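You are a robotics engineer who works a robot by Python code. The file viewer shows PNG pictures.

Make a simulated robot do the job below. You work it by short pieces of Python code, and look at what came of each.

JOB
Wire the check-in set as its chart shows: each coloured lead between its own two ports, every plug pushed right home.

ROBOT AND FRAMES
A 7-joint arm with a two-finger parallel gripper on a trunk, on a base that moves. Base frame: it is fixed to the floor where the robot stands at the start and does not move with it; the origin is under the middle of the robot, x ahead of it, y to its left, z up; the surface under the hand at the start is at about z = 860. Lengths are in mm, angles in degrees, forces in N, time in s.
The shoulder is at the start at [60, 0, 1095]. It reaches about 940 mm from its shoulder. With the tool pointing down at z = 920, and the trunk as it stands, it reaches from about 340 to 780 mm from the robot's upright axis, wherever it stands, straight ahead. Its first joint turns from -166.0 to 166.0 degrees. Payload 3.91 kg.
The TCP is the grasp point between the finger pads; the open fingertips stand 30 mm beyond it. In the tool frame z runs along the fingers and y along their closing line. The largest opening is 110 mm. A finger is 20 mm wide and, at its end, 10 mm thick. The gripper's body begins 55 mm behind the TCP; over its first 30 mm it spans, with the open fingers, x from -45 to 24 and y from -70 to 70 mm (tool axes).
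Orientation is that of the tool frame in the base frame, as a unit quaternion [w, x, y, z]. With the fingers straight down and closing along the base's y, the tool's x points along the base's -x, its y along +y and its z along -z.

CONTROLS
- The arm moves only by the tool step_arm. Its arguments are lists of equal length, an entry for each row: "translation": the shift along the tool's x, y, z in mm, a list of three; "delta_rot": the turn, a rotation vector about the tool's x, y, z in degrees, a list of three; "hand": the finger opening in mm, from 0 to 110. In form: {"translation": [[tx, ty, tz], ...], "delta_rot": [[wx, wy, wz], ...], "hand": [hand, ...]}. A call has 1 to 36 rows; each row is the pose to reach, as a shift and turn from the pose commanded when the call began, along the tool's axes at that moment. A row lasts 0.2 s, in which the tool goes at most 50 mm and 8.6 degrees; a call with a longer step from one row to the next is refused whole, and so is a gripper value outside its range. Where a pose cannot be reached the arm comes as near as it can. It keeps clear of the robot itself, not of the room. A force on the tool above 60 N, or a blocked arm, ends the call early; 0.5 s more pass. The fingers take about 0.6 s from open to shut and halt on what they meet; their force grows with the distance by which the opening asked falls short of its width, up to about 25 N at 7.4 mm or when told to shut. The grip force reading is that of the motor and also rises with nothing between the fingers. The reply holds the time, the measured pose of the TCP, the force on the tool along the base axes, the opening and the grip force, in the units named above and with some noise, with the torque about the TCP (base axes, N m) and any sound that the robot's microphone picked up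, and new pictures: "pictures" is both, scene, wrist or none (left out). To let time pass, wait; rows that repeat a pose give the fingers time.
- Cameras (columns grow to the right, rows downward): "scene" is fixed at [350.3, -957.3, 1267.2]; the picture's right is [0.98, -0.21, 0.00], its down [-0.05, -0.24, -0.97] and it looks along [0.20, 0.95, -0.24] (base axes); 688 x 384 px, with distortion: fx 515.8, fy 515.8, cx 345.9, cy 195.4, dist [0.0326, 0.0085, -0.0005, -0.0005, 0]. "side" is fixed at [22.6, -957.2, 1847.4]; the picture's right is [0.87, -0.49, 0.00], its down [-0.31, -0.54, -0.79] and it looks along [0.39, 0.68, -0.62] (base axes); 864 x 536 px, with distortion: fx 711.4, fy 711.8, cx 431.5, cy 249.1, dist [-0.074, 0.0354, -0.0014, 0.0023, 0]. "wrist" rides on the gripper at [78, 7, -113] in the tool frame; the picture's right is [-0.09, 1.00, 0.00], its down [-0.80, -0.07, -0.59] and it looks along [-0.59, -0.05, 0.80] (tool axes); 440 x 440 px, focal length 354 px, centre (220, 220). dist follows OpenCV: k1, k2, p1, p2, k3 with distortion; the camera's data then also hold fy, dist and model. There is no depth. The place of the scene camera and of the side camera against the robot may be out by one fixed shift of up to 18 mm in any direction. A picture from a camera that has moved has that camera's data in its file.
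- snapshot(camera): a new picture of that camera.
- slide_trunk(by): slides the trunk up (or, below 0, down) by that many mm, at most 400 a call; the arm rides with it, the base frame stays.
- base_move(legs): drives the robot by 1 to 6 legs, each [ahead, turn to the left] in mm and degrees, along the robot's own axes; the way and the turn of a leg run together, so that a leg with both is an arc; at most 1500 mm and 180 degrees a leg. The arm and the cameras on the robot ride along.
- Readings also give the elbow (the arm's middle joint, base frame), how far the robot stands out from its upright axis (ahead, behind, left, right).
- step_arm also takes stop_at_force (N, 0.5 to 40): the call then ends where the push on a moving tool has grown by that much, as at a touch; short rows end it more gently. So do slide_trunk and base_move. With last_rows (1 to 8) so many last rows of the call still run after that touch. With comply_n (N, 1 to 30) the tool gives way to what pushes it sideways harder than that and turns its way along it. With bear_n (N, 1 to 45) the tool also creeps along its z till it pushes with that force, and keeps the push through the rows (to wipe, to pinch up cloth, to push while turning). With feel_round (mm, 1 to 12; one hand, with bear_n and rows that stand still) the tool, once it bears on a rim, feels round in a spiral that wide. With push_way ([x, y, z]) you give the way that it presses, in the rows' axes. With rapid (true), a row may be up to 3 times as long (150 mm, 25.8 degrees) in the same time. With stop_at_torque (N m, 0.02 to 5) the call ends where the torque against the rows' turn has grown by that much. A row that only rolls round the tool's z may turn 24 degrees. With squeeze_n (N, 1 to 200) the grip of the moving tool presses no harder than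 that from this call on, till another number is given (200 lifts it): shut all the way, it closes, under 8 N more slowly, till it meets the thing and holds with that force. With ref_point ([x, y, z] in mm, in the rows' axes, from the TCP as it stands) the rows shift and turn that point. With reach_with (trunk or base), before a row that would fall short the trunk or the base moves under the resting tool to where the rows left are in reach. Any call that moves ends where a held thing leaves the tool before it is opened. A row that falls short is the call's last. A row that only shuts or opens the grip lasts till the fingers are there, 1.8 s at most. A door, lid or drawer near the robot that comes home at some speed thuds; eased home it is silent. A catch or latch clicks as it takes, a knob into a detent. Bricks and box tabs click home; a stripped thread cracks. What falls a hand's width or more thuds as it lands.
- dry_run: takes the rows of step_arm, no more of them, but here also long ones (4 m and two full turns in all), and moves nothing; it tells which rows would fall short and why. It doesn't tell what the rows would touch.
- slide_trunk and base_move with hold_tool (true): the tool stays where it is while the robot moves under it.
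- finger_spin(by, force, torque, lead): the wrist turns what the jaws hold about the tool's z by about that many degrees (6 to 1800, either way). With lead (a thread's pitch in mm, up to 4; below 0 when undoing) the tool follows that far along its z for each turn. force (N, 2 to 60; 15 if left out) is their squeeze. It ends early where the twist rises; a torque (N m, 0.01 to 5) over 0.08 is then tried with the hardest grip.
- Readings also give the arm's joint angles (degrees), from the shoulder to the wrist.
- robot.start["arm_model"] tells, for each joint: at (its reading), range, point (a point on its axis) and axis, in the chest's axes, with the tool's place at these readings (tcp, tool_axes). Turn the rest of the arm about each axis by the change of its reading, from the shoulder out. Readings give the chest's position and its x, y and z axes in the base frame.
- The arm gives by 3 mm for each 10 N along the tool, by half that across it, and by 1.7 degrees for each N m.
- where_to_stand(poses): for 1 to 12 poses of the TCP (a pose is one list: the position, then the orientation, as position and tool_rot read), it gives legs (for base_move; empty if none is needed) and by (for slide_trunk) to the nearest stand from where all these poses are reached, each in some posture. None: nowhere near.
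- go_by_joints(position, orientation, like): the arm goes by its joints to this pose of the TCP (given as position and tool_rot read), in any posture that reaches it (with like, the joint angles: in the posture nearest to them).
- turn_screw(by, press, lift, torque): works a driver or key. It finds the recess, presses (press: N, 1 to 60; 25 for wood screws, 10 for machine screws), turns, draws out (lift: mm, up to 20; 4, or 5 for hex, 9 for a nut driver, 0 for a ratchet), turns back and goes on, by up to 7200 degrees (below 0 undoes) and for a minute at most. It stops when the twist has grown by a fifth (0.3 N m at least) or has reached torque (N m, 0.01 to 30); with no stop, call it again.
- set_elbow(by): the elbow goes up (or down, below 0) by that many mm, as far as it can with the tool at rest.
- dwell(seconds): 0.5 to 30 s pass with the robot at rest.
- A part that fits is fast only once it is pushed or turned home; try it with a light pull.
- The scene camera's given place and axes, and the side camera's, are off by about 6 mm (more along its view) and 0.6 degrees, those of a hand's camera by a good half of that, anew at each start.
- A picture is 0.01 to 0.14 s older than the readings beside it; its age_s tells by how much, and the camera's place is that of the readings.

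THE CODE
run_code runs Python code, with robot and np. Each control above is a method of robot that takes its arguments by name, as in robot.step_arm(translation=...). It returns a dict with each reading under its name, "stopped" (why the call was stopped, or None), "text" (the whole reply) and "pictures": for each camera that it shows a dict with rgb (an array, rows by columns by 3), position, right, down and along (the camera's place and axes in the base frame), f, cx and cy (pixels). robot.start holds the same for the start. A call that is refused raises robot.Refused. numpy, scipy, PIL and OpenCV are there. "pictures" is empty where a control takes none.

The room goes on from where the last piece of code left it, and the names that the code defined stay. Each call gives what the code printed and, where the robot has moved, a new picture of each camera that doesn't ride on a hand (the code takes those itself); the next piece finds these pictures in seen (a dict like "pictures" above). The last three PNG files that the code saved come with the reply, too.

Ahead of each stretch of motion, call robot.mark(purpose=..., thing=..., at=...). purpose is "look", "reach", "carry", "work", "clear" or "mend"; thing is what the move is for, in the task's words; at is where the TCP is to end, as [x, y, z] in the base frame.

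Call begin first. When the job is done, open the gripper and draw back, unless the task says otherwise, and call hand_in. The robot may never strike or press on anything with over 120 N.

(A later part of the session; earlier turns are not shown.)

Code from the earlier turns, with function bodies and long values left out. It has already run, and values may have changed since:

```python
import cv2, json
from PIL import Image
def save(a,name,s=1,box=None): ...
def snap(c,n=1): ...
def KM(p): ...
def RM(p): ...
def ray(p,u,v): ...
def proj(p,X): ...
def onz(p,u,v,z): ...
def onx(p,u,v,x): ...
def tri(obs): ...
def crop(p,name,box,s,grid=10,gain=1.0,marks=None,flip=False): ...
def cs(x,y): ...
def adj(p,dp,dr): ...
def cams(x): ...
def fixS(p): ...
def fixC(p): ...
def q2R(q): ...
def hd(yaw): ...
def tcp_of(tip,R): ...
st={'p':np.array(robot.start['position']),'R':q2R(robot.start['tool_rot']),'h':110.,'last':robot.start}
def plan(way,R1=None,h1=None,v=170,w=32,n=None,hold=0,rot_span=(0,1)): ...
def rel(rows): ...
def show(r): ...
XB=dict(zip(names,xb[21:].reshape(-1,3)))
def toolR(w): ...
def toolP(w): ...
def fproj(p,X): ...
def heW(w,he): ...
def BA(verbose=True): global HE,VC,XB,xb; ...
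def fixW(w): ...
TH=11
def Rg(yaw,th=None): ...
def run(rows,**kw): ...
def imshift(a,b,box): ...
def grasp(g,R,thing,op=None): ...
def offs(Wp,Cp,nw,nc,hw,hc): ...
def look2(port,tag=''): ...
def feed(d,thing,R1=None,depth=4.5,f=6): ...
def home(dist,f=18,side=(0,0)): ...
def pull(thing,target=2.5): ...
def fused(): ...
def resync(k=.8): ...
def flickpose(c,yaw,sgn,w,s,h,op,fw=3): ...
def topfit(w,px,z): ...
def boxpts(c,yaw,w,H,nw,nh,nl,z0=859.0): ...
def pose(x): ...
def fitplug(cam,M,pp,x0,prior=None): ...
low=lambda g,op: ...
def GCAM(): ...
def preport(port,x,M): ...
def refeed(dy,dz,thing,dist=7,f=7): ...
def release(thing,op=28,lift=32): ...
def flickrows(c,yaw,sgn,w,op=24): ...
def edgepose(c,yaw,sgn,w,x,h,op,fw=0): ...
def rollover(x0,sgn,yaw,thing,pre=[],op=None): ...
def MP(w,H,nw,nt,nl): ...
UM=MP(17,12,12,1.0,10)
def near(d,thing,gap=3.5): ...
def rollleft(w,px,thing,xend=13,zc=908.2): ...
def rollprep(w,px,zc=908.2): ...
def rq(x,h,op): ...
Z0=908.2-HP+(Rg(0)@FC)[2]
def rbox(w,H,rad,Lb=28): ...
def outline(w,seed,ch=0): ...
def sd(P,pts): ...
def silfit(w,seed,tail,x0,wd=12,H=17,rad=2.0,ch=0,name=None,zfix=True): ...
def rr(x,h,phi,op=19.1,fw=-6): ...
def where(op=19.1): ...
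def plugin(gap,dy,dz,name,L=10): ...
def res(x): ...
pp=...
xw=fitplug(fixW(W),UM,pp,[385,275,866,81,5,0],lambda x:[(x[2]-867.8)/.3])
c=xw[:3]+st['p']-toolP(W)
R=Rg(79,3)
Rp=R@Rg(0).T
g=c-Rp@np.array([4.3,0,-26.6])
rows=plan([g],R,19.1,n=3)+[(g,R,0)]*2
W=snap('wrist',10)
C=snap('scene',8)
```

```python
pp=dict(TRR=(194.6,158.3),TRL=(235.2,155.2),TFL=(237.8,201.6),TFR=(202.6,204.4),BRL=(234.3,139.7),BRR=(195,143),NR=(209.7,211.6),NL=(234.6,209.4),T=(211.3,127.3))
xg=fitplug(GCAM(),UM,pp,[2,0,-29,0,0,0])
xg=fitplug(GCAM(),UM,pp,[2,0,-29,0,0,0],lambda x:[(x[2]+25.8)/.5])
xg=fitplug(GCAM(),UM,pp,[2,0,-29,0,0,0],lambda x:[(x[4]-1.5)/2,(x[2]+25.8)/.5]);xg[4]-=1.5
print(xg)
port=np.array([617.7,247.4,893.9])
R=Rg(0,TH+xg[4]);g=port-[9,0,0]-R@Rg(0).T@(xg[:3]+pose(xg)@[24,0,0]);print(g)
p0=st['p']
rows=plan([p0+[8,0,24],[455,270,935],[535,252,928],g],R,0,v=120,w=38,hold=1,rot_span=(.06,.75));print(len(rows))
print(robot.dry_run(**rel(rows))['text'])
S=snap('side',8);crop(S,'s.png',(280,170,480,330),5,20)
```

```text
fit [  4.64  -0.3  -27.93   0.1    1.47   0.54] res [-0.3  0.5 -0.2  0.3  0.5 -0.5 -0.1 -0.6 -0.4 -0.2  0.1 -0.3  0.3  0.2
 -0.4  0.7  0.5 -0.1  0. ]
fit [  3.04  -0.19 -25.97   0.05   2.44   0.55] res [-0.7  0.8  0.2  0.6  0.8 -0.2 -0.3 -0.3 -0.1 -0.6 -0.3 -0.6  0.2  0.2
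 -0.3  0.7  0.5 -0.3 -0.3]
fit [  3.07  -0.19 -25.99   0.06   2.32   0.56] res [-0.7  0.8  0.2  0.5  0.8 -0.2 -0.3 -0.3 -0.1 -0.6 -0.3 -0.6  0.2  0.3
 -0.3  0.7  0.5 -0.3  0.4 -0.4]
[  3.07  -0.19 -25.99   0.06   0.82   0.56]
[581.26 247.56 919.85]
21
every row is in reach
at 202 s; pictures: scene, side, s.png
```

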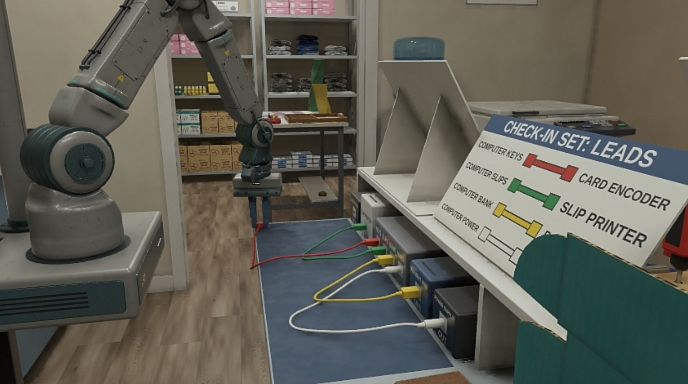

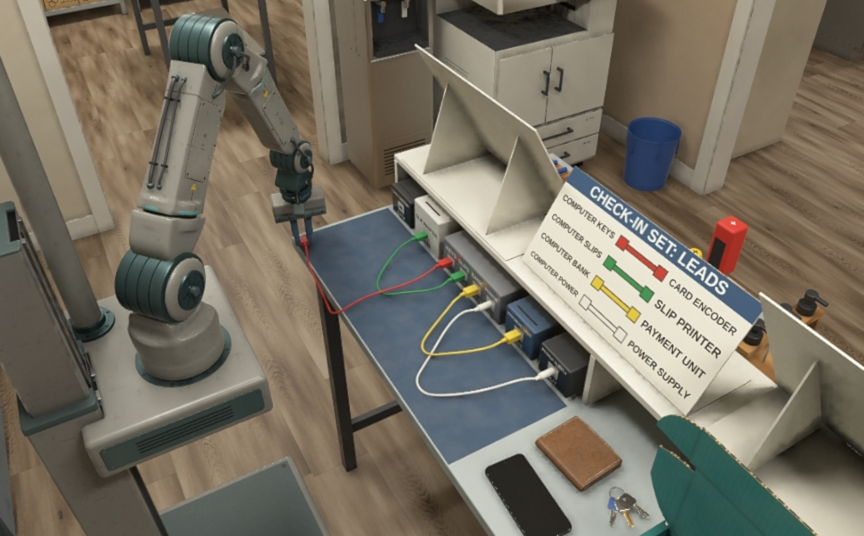

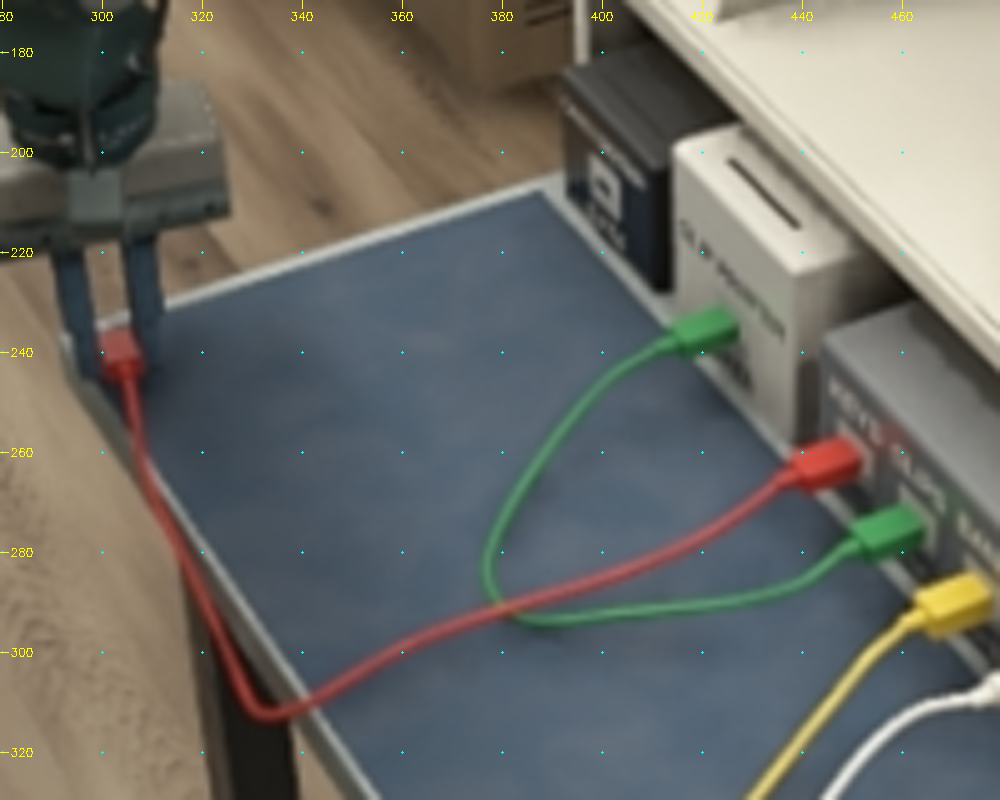

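```python
robot.mark(purpose='carry',thing='red lead, plug to CARD ENCODER',at=g.round(1).tolist())
r=run(rows);resync(.7)
W,C=preport(port,xg,UM)
Image.fromarray(cv2.resize(W['rgb'][::-1,::-1].astype(np.uint8),None,fx=2,fy=2,interpolation=cv2.INTER_CUBIC)).save('full.png')
```

```text
time: 206.1 | position: [582.4, 248.1, 918.4] | ft_force: [-0.7, 0.3, 0.2] | torque: [0.01, 0.02, 0.02] | grip_width: 16.0 | grip_force: 24.7 | joint angles: [-46.9, 44.7, -27.6, 97.1, 24.9, 33.2, 8.4]
  tcp [580.41 247.51 916.28] vs last row [-0.85 -0.05 -3.57] [-0.09 -0.15 -0.19]
port [617.7 247.4 893.9] nose [607.91 247.21 890.41] tail [559.91 247.33 890.28]
at 206 s; pictures: scene, side, w.png, c.png, full.png
```

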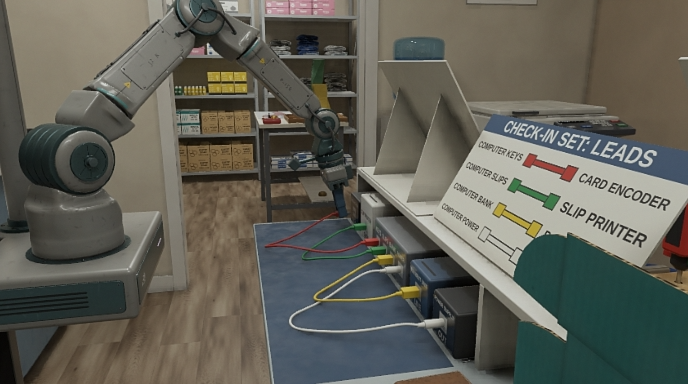

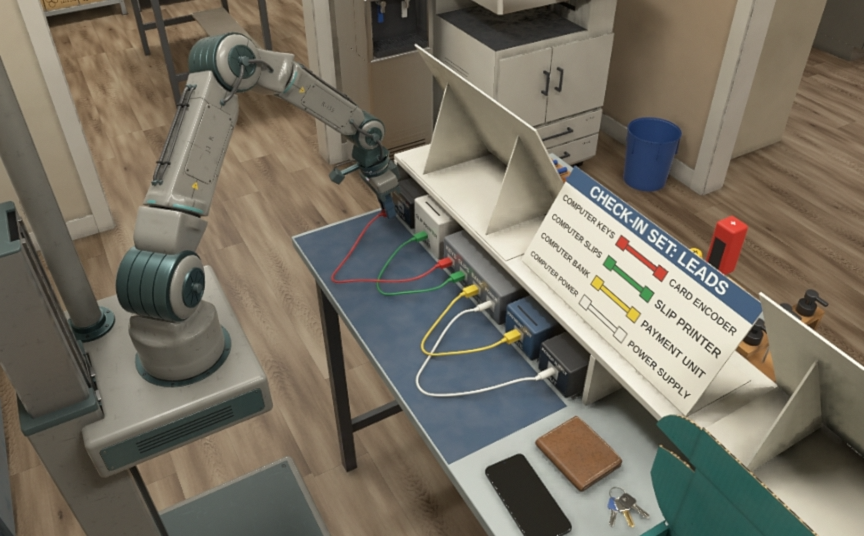

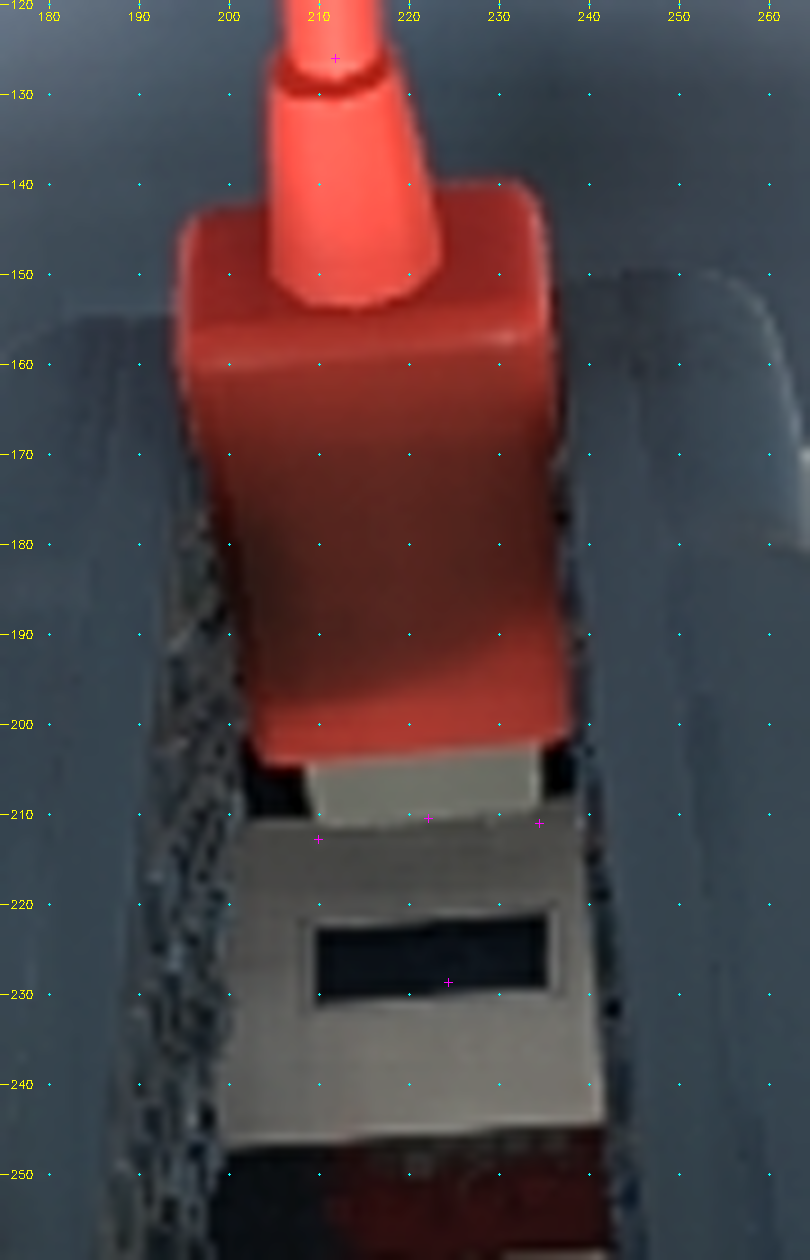

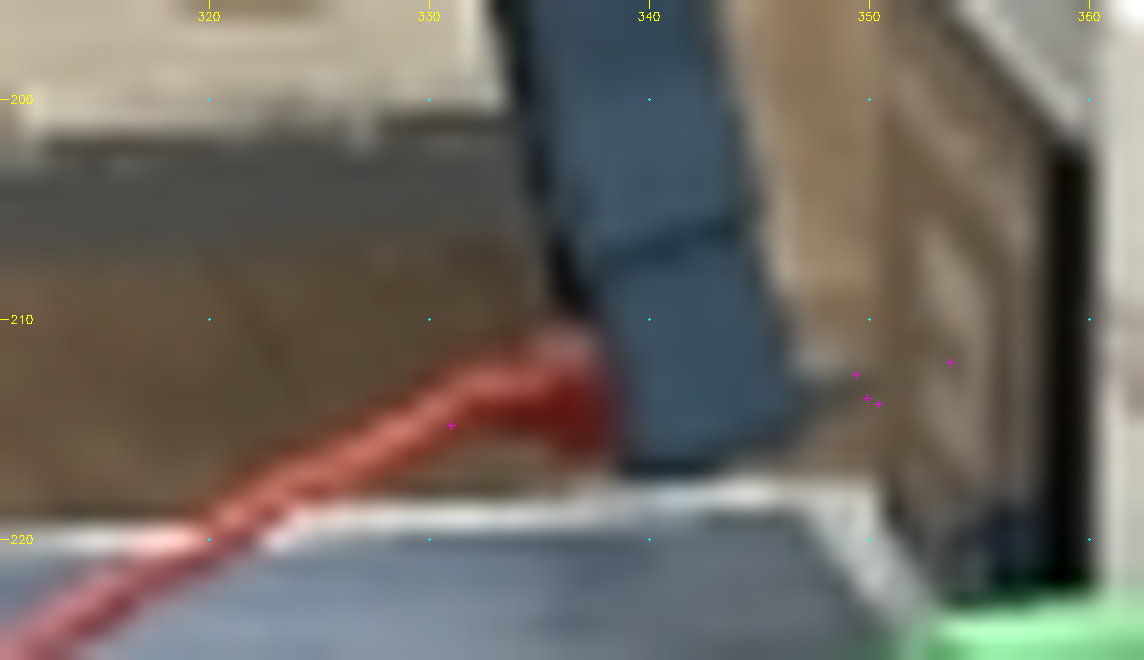

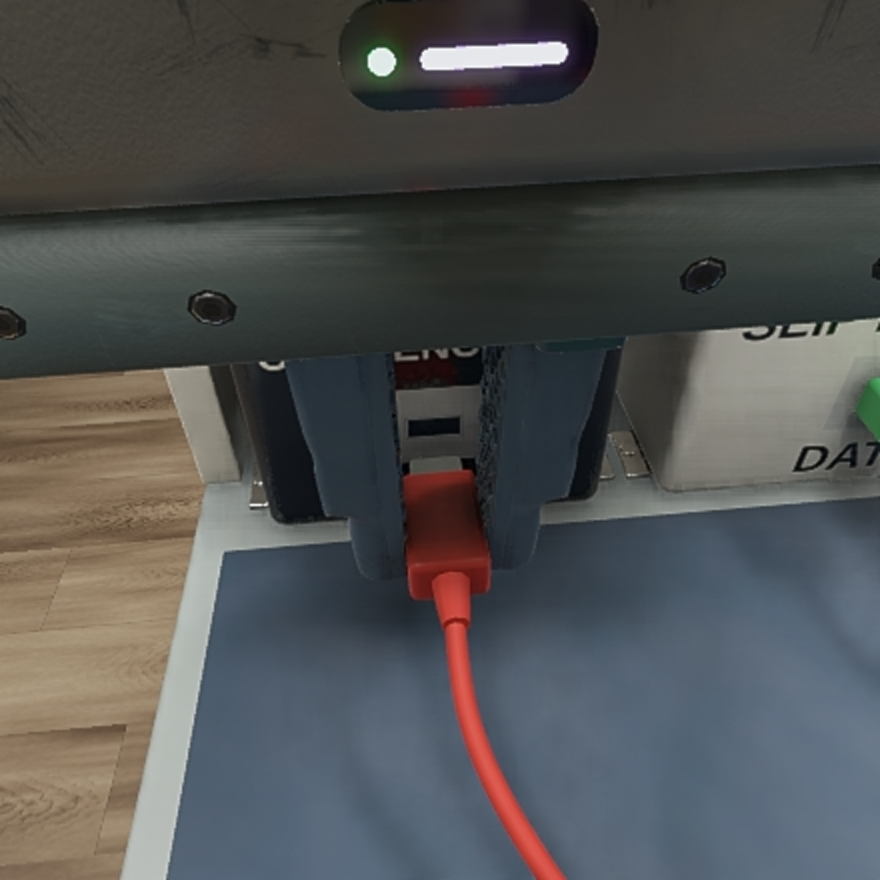

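```python
C=snap('scene',30)
crop(C,'c.png',(328,202,360,222),34,2,gain=2.0)
d=offs(W,C,(222.1,209.2),(349.8,212.5),(222.5,226.0),(353.8,211.8))
Ws=[snap('wrist',1) for i in range(5)];print([toolP(w).round(1) for w in Ws],st['p'])
```

```text
nose [605.03 247.41 892.31] [1.3, 1.3] port [615.59 246.65 893.83] [1.0, 1.0] d [10.56 -0.76  1.52] nose in tool [-19.12   0.02  28.56]
[array([580.4, 247.5, 916.3]), array([580.4, 247.5, 916.3]), array([580.4, 247.5, 916.3]), array([580.4, 247.5, 916.3]), array([580.4, 247.5, 916.3])] [580.9  247.84 918.09]
at 206 s; pictures: c.png
```

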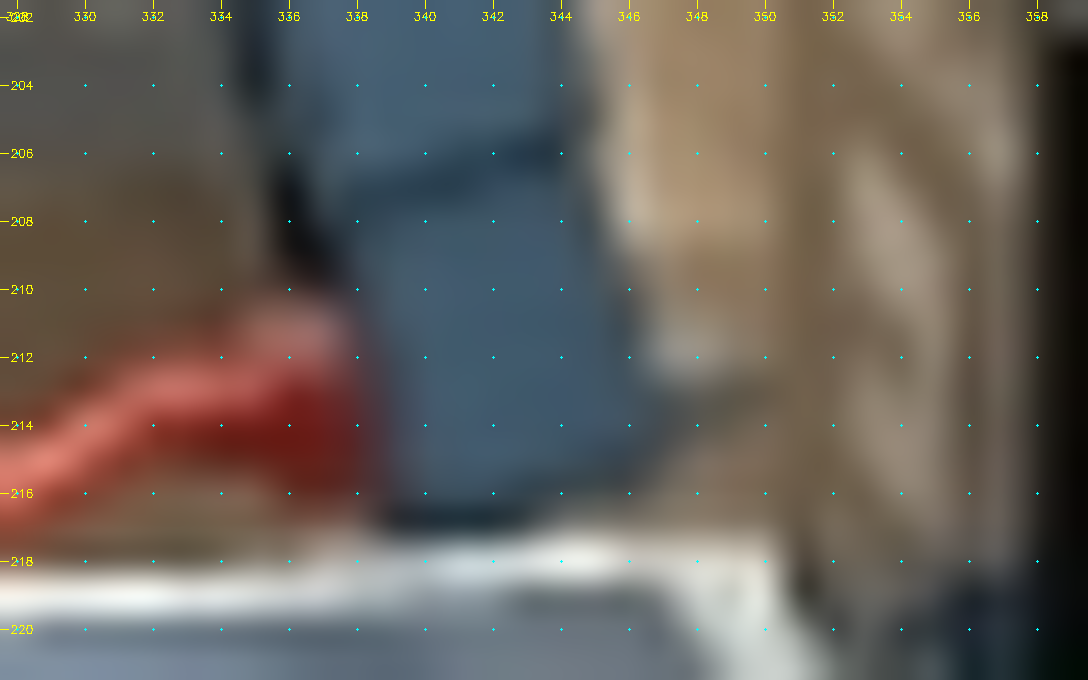

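```python
w=near(np.array([10.4,-.76,1.65]),'red lead, plug into CARD ENCODER')
C=snap('scene',30)
crop(C,'c.png',(328,202,360,222),34,2,gain=2.0)
```

```text
time: 207.2 | position: [587.9, 248.2, 920.5] | ft_force: [0.1, 0.4, -0.1] | torque: [-0.01, -0.01, 0.01] | grip_width: 16.0 | grip_force: 25.5 | joint angles: [-46.4, 45.1, -27.7, 95.9, 24.8, 34.0, 8.5]
  tcp [588.23 247.73 919.71] vs last row [ 0.43  0.65 -0.03] [-0.   -0.19 -0.04]
at 207 s; pictures: scene, side, w.png, c.png
```

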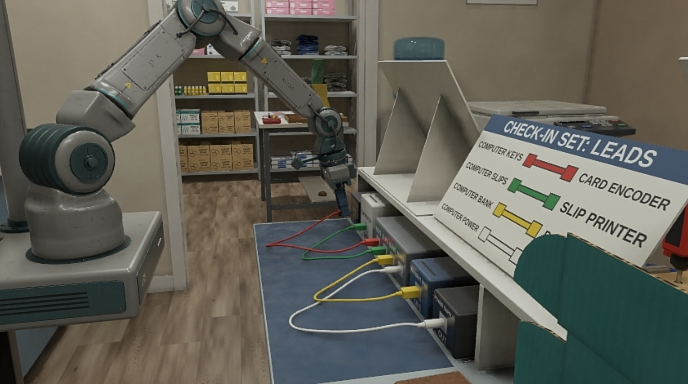

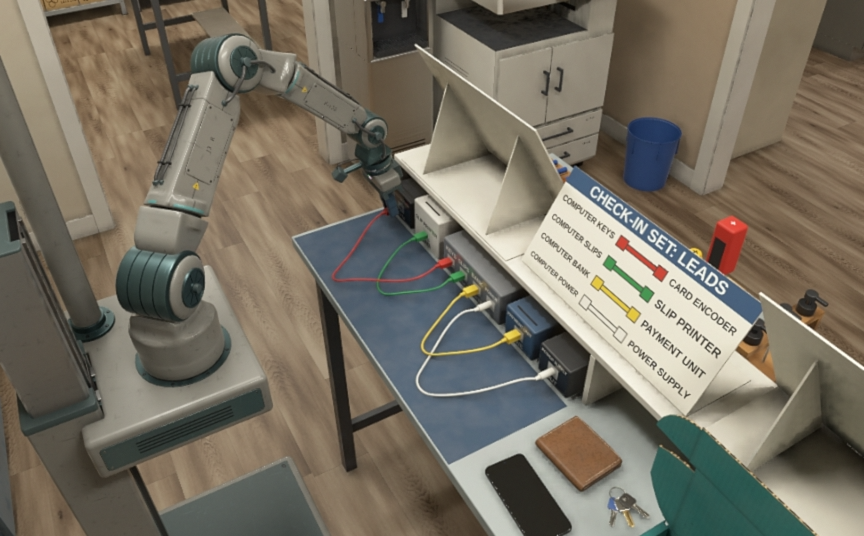

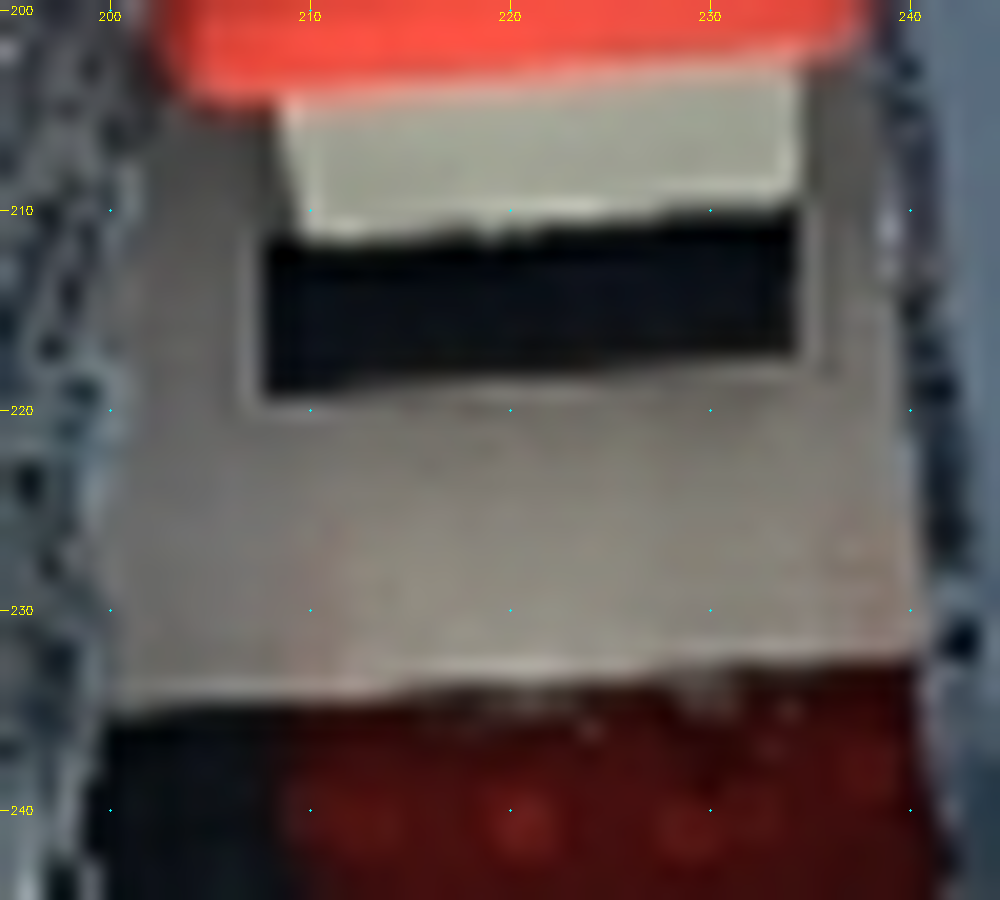

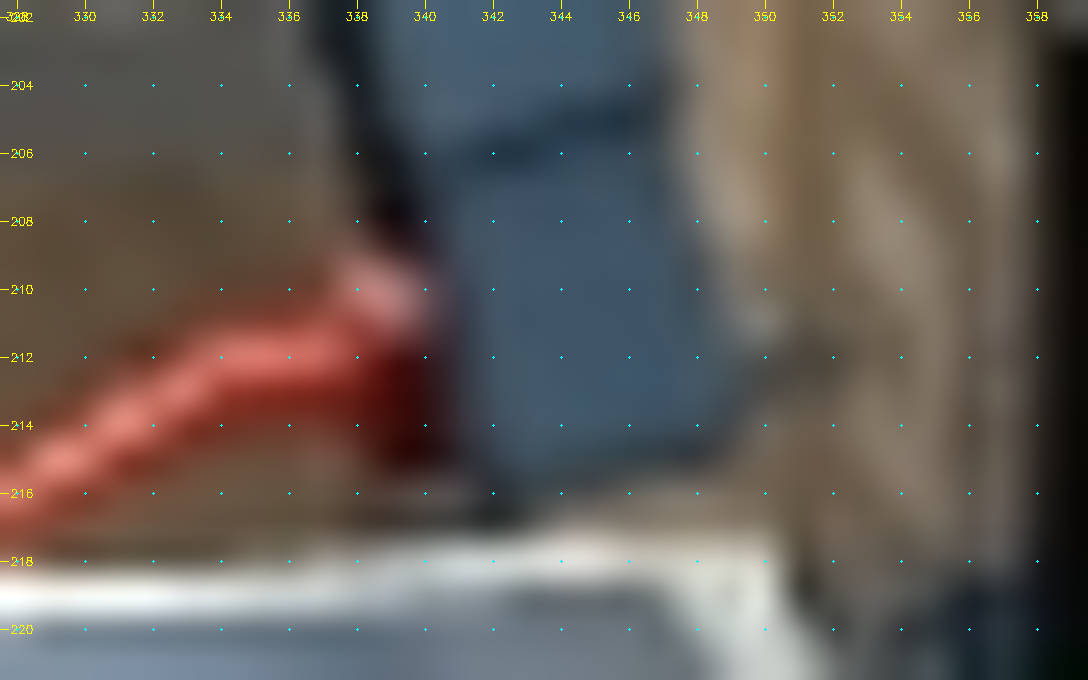

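```python
ok=plugin(3.7,-.85,-.15,'red lead, plug into CARD ENCODER');print(ok)
w,c=look2(XB['ENC'])
```

```text
time: 208.7 | position: [592.3, 245.9, 919.8] | ft_force: [0.4, -0.5, 0.8] | torque: [0.01, -0.01, 0.03] | grip_width: 16.0 | grip_force: 25.0 | joint angles: [-45.9, 45.4, -27.6, 95.2, 24.7, 34.2, 8.2] | stopped in row 5: the force on the tool changed by as much as was asked; the commanded pose now lies on the row's line, as far along as the tool got
  tcp [590.04 244.96 920.03] vs last row [-6.46 -1.27  0.43] [-0.12 -0.07 -0.02]
depth -1.9
False
at 209 s; pictures: scene, side, w.png, c.png
```

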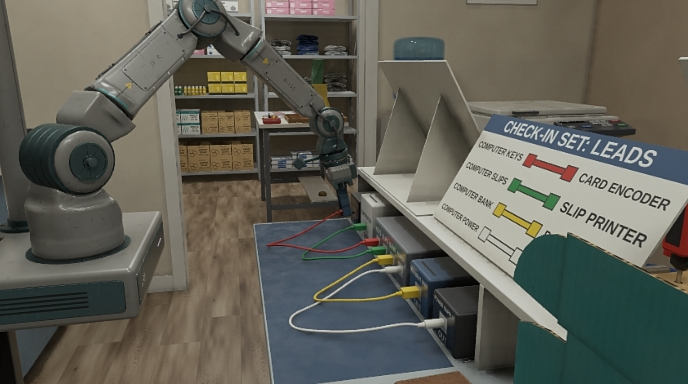

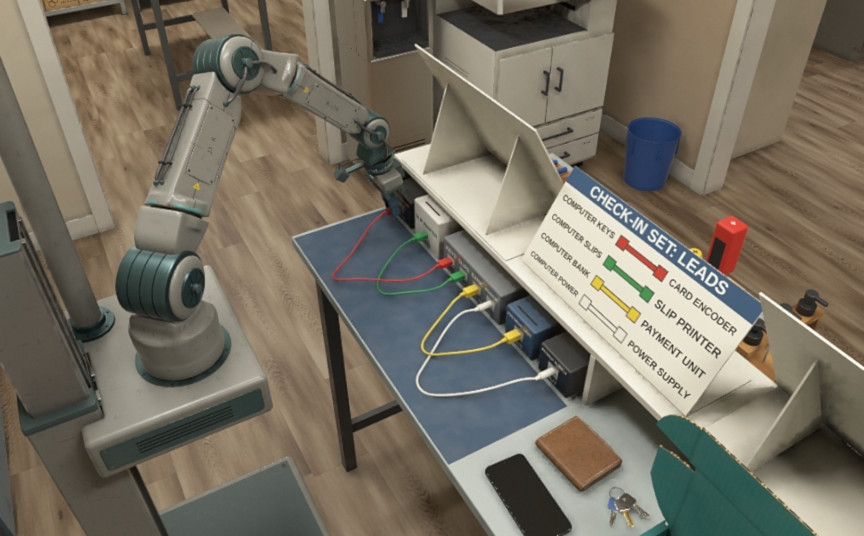

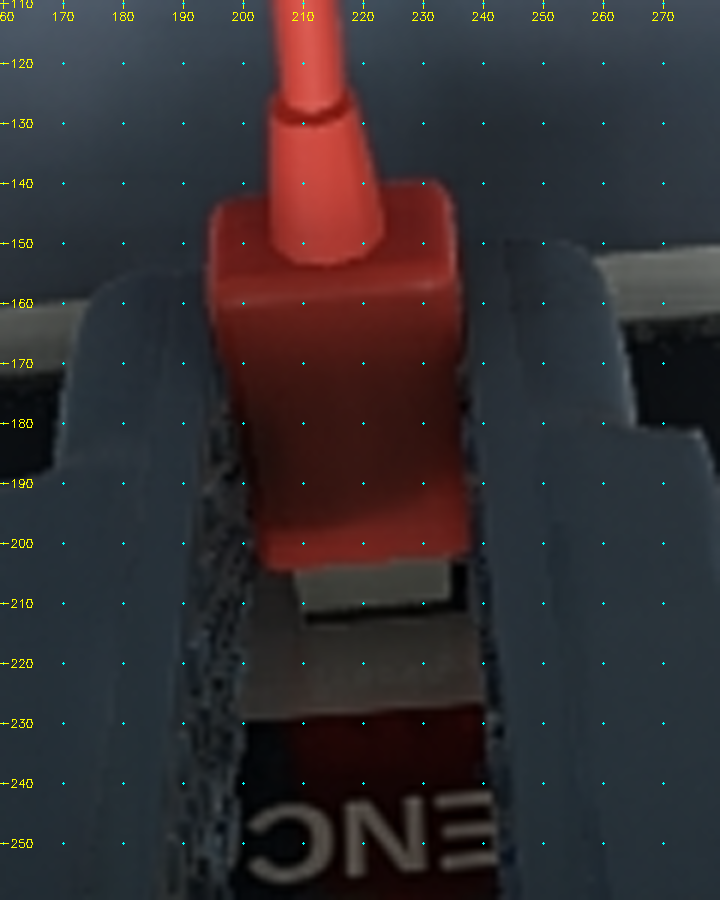

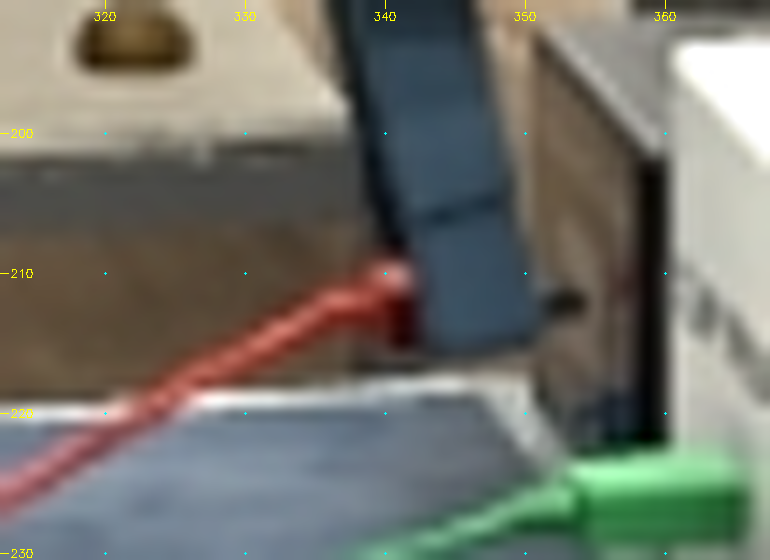

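```python
w=snap('wrist',16);crop(w,'w.png',(195,195,245,235),20,5,gain=2.5)
C=snap('scene',30)
crop(C,'c.png',(328,202,360,222),34,2,gain=2.0)
```

```text
at 209 s; pictures: w.png, c.png
```

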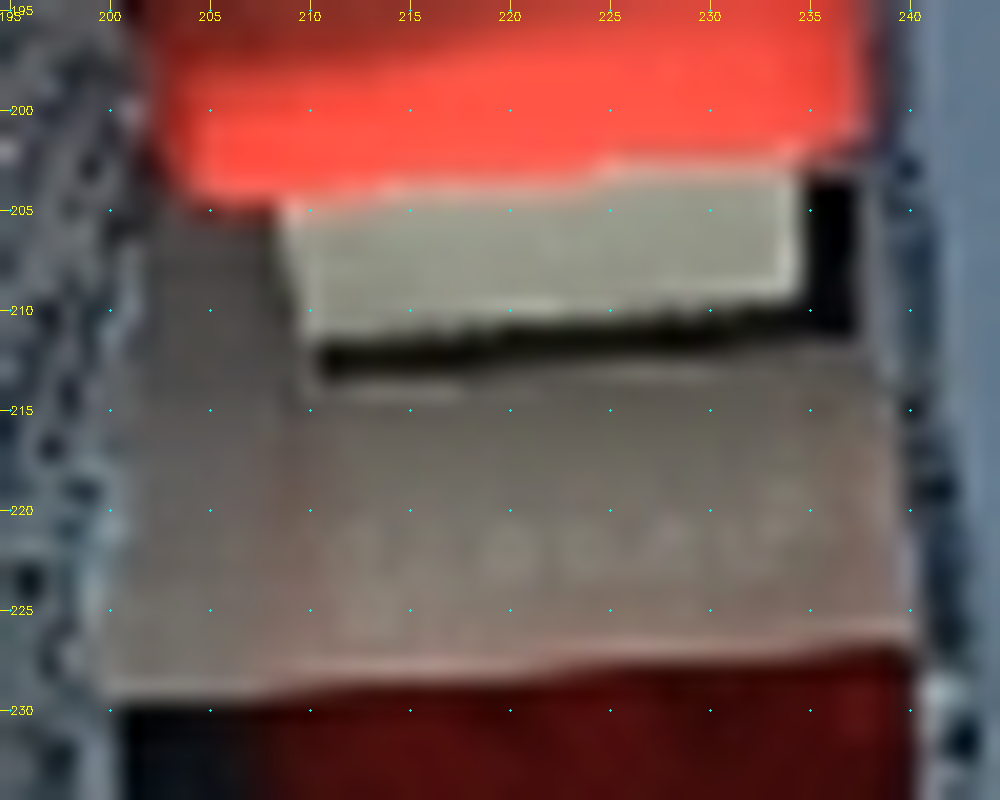

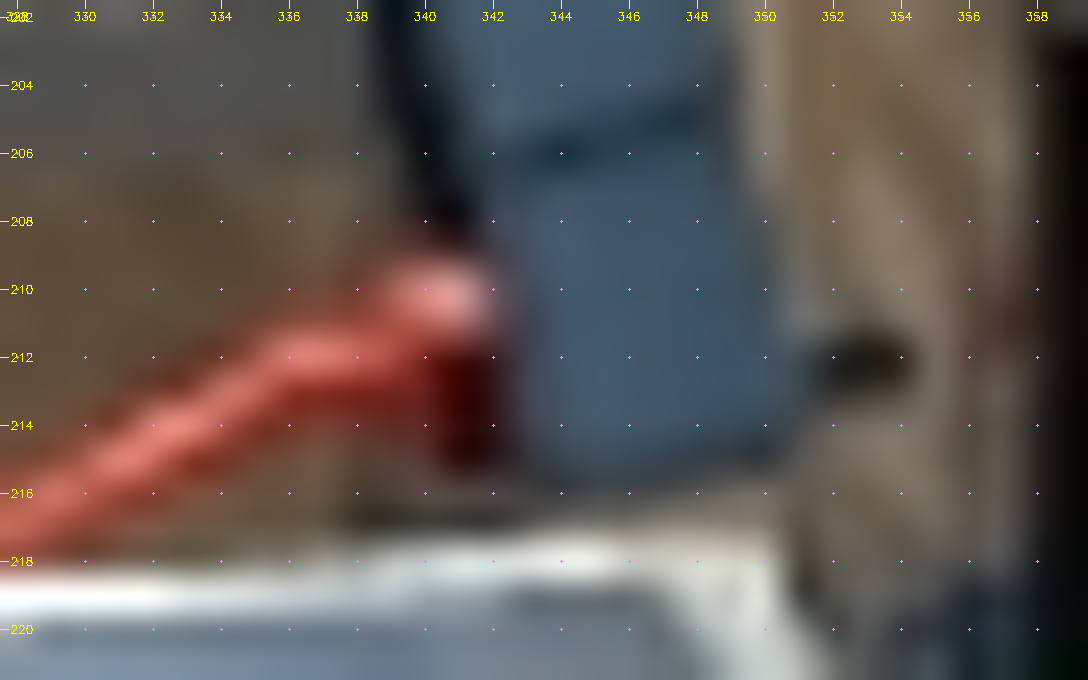

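```python
st['face']=st['tp']+[1,0,0]
r,dep=refeed(.85,-.1,'red lead, plug into CARD ENCODER')
w=snap('wrist',12);crop(w,'w.png',(195,185,245,235),20,5,gain=2.5)
```

```text
time: 210.8 | position: [597.1, 246.5, 921.7] | ft_force: [-0.4, 2.2, -0.7] | torque: [0.07, 0.03, 0.04] | grip_width: 16.0 | grip_force: 25.3 | joint angles: [-45.3, 45.8, -27.3, 94.1, 24.6, 35.1, 8.1] | stopped in row 7: the force on the tool changed by as much as was asked; the commanded pose now lies on the row's line, as far along as the tool got
  tcp [595.36 245.13 918.98] vs last row [-1.68 -0.68 -0.94] [0.19 0.3  0.09]
depth 4.3
at 211 s; pictures: scene, side, w.png
```

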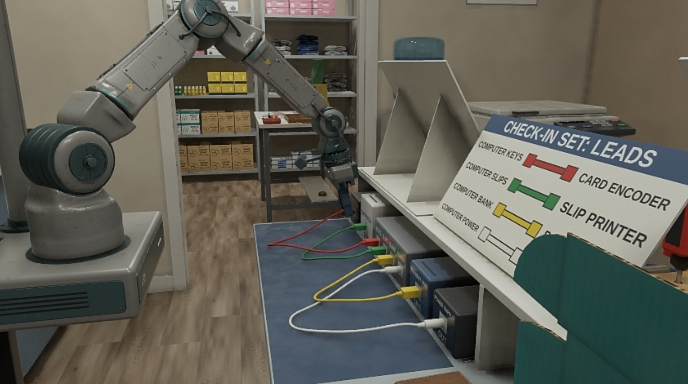

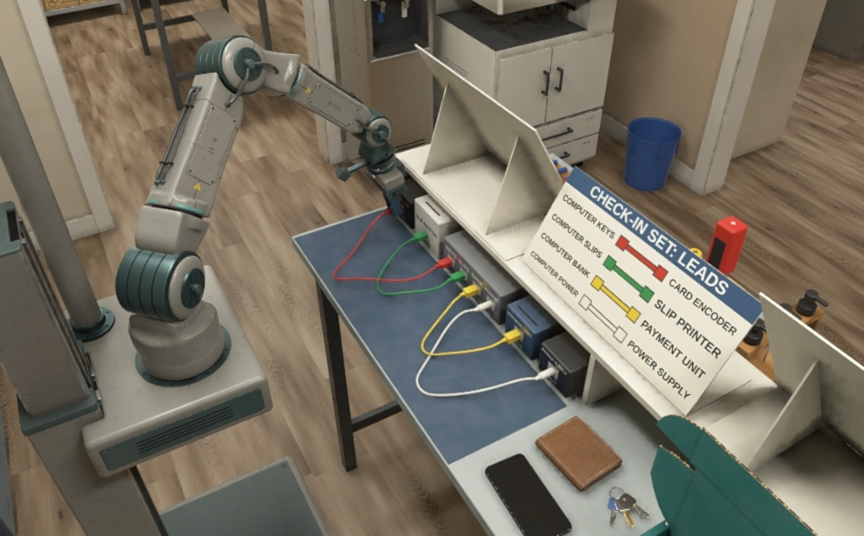

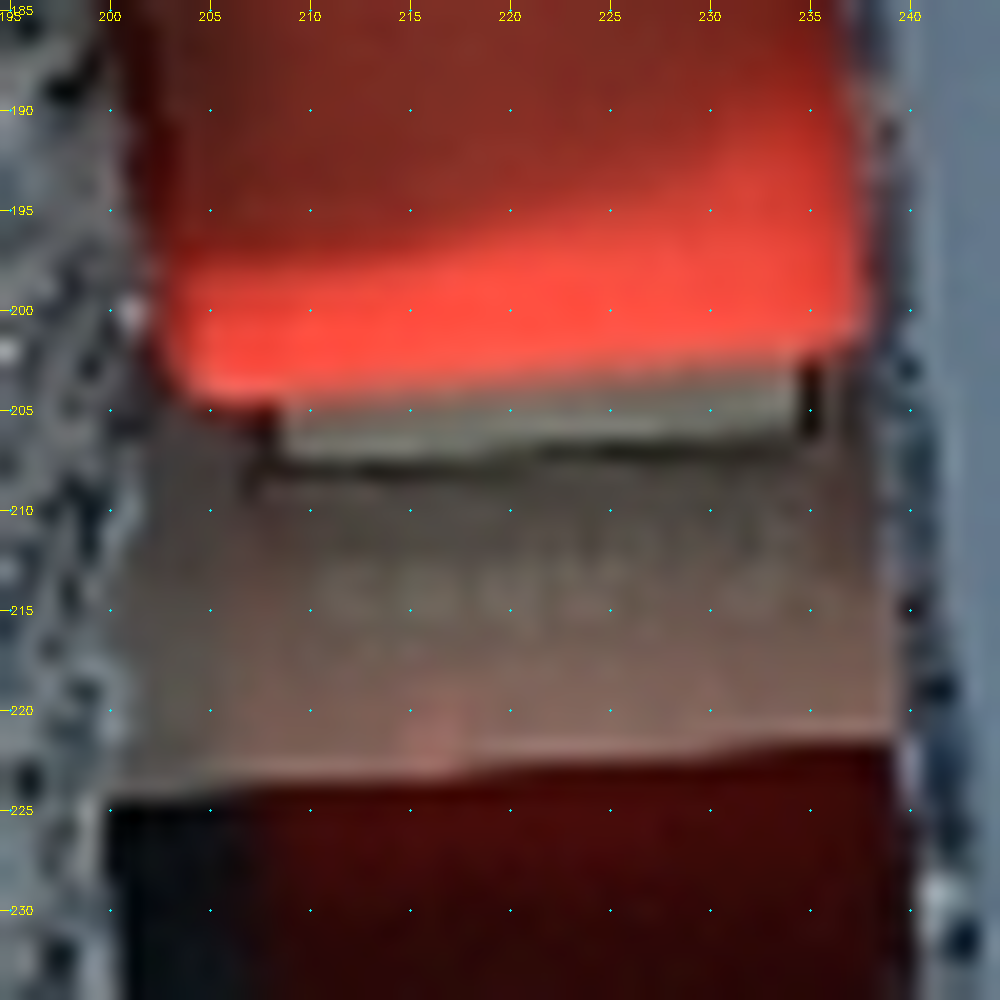

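```python
name='red lead, plug into CARD ENCODER'
robot.mark(purpose='work',thing=name,at=(st['p']+[5.5,0,0]).round(1).tolist())
r,dep=home(11.7,side=(.5,0))
if 'snap' in r['text']:
    r,sh=pull(name+', light pull',4)
w,c=look2(XB['ENC'])
```

```text
time: 212.9 | position: [601.9, 245.6, 920.2] | ft_force: [-13.8, 0.0, 2.7] | torque: [-0.03, 0.26, -0.01] | grip_width: 16.0 | grip_force: 24.9 | joint angles: [-44.4, 46.8, -27.1, 91.9, 24.5, 37.1, 8.2] | heard: snap
  tcp [600.54 246.41 920.53] vs last row [-6.52  0.78  1.54] [-0.12  0.8   0.04]
depth 9.5
time: 213.8 | position: [601.5, 245.5, 919.8] | ft_force: [3.8, 3.1, 1.1] | mean force: [2.92, 2.49, 1.94] | torque: [0.06, -0.12, 0.05] | grip_width: 16.0 | grip_force: 25.3 | joint angles: [-44.9, 46.1, -27.1, 93.4, 24.5, 35.1, 8.1]
  tcp [599.97 246.73 920.8 ] vs last row [1.59 1.1  1.82] [ 0.11 -0.36  0.07]
panel shift px [0.37 0.75]
at 214 s; pictures: scene, side, w.png, c.png
```

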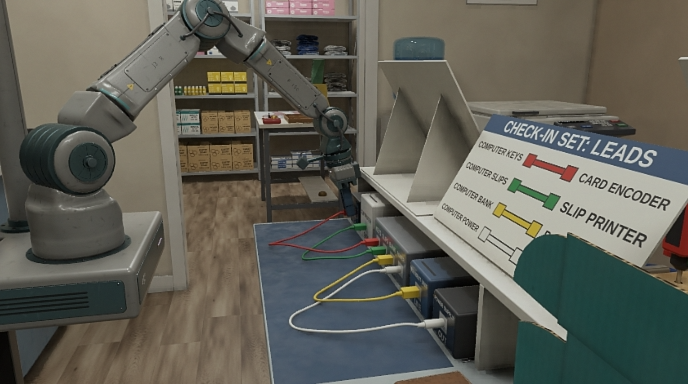

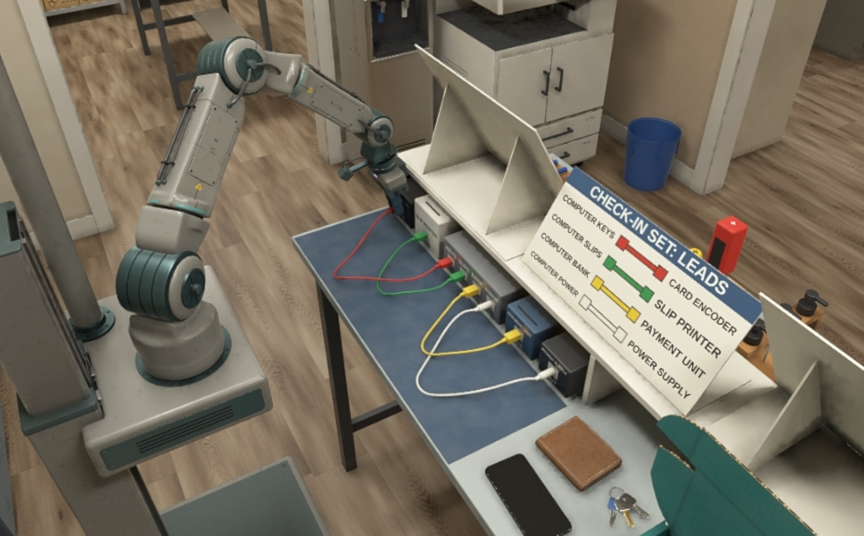

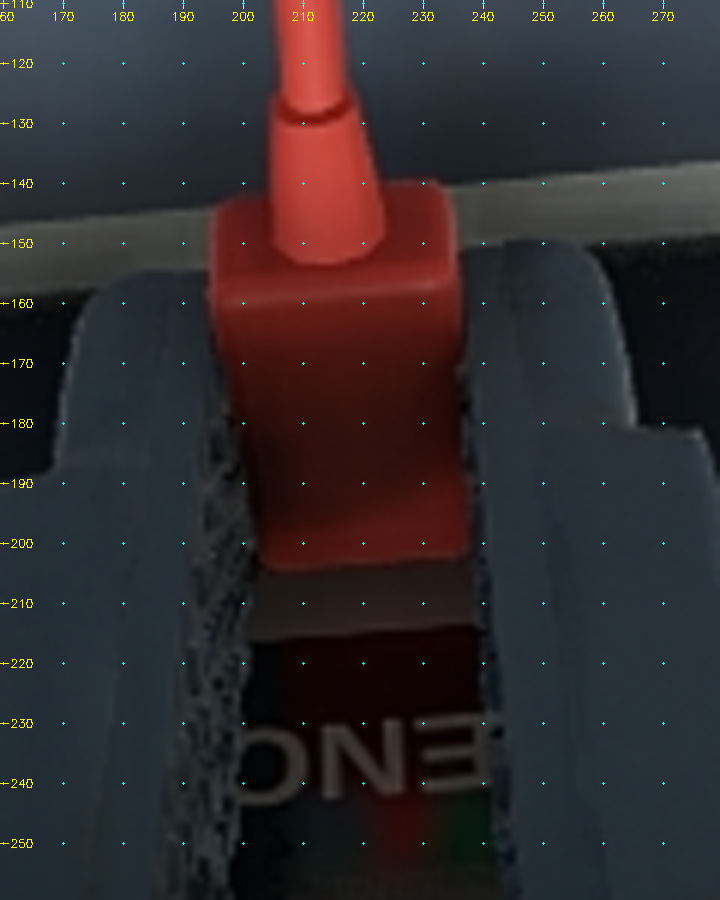

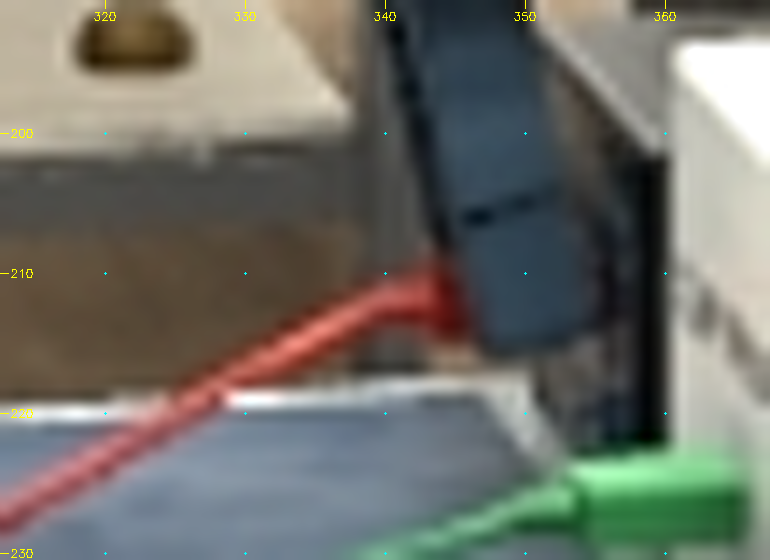

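```python
fx=st['last']['ft_force'][0];R=st['R'];pin=st['p']+[(fx+4)/2.05,.4,.2];p0=pin-[2,0,0];op=28
end=np.array([490,225,1040.])
robot.mark(purpose='clear',thing='red lead, plug in CARD ENCODER',at=end.tolist())
rows=[(pin,R,0),(pin,R,0),(p0,R,0),(p0,R,op-6),(p0,R,op)]
keep=dict(st);st['p']=p0;st['h']=op
tail=plan([p0-30*R[:,2],p0-50*R[:,2]+[-15,0,0],end],R,op,v=130)
st.update(keep)
tail=[(p,Rr,op if i<3 else min(60,op+8*(i-2))) for i,(p,Rr,h) in enumerate(tail)]
r=run(rows+tail)
S=snap('side',16);C=snap('scene',16);W=snap('wrist',8)
crop(S,'s.png',(370,170,600,410),5,0,gain=1.2)
crop(C,'c.png',(325,185,485,360),6,0,gain=1.5)
Image.fromarray(cv2.resize(W['rgb'][::-1,::-1].astype(np.uint8),None,fx=2,fy=2,interpolation=cv2.INTER_CUBIC)).save('full.png')
```

```text
time: 217.3 | position: [490.8, 225.4, 1040.8] | ft_force: [0.0, 0.1, 0.7] | torque: [0.02, 0.02, 0.01] | grip_width: 59.8 | grip_force: 0.0 | joint angles: [-60.4, 22.8, -36.7, 111.9, 12.7, 39.2, 18.1]
  tcp [ 488.56  227.01 1039.82] vs last row [-1.44  2.01 -0.18] [ 0.06 -0.37 -0.07]
at 217 s; pictures: scene, side, s.png, c.png, full.png
```

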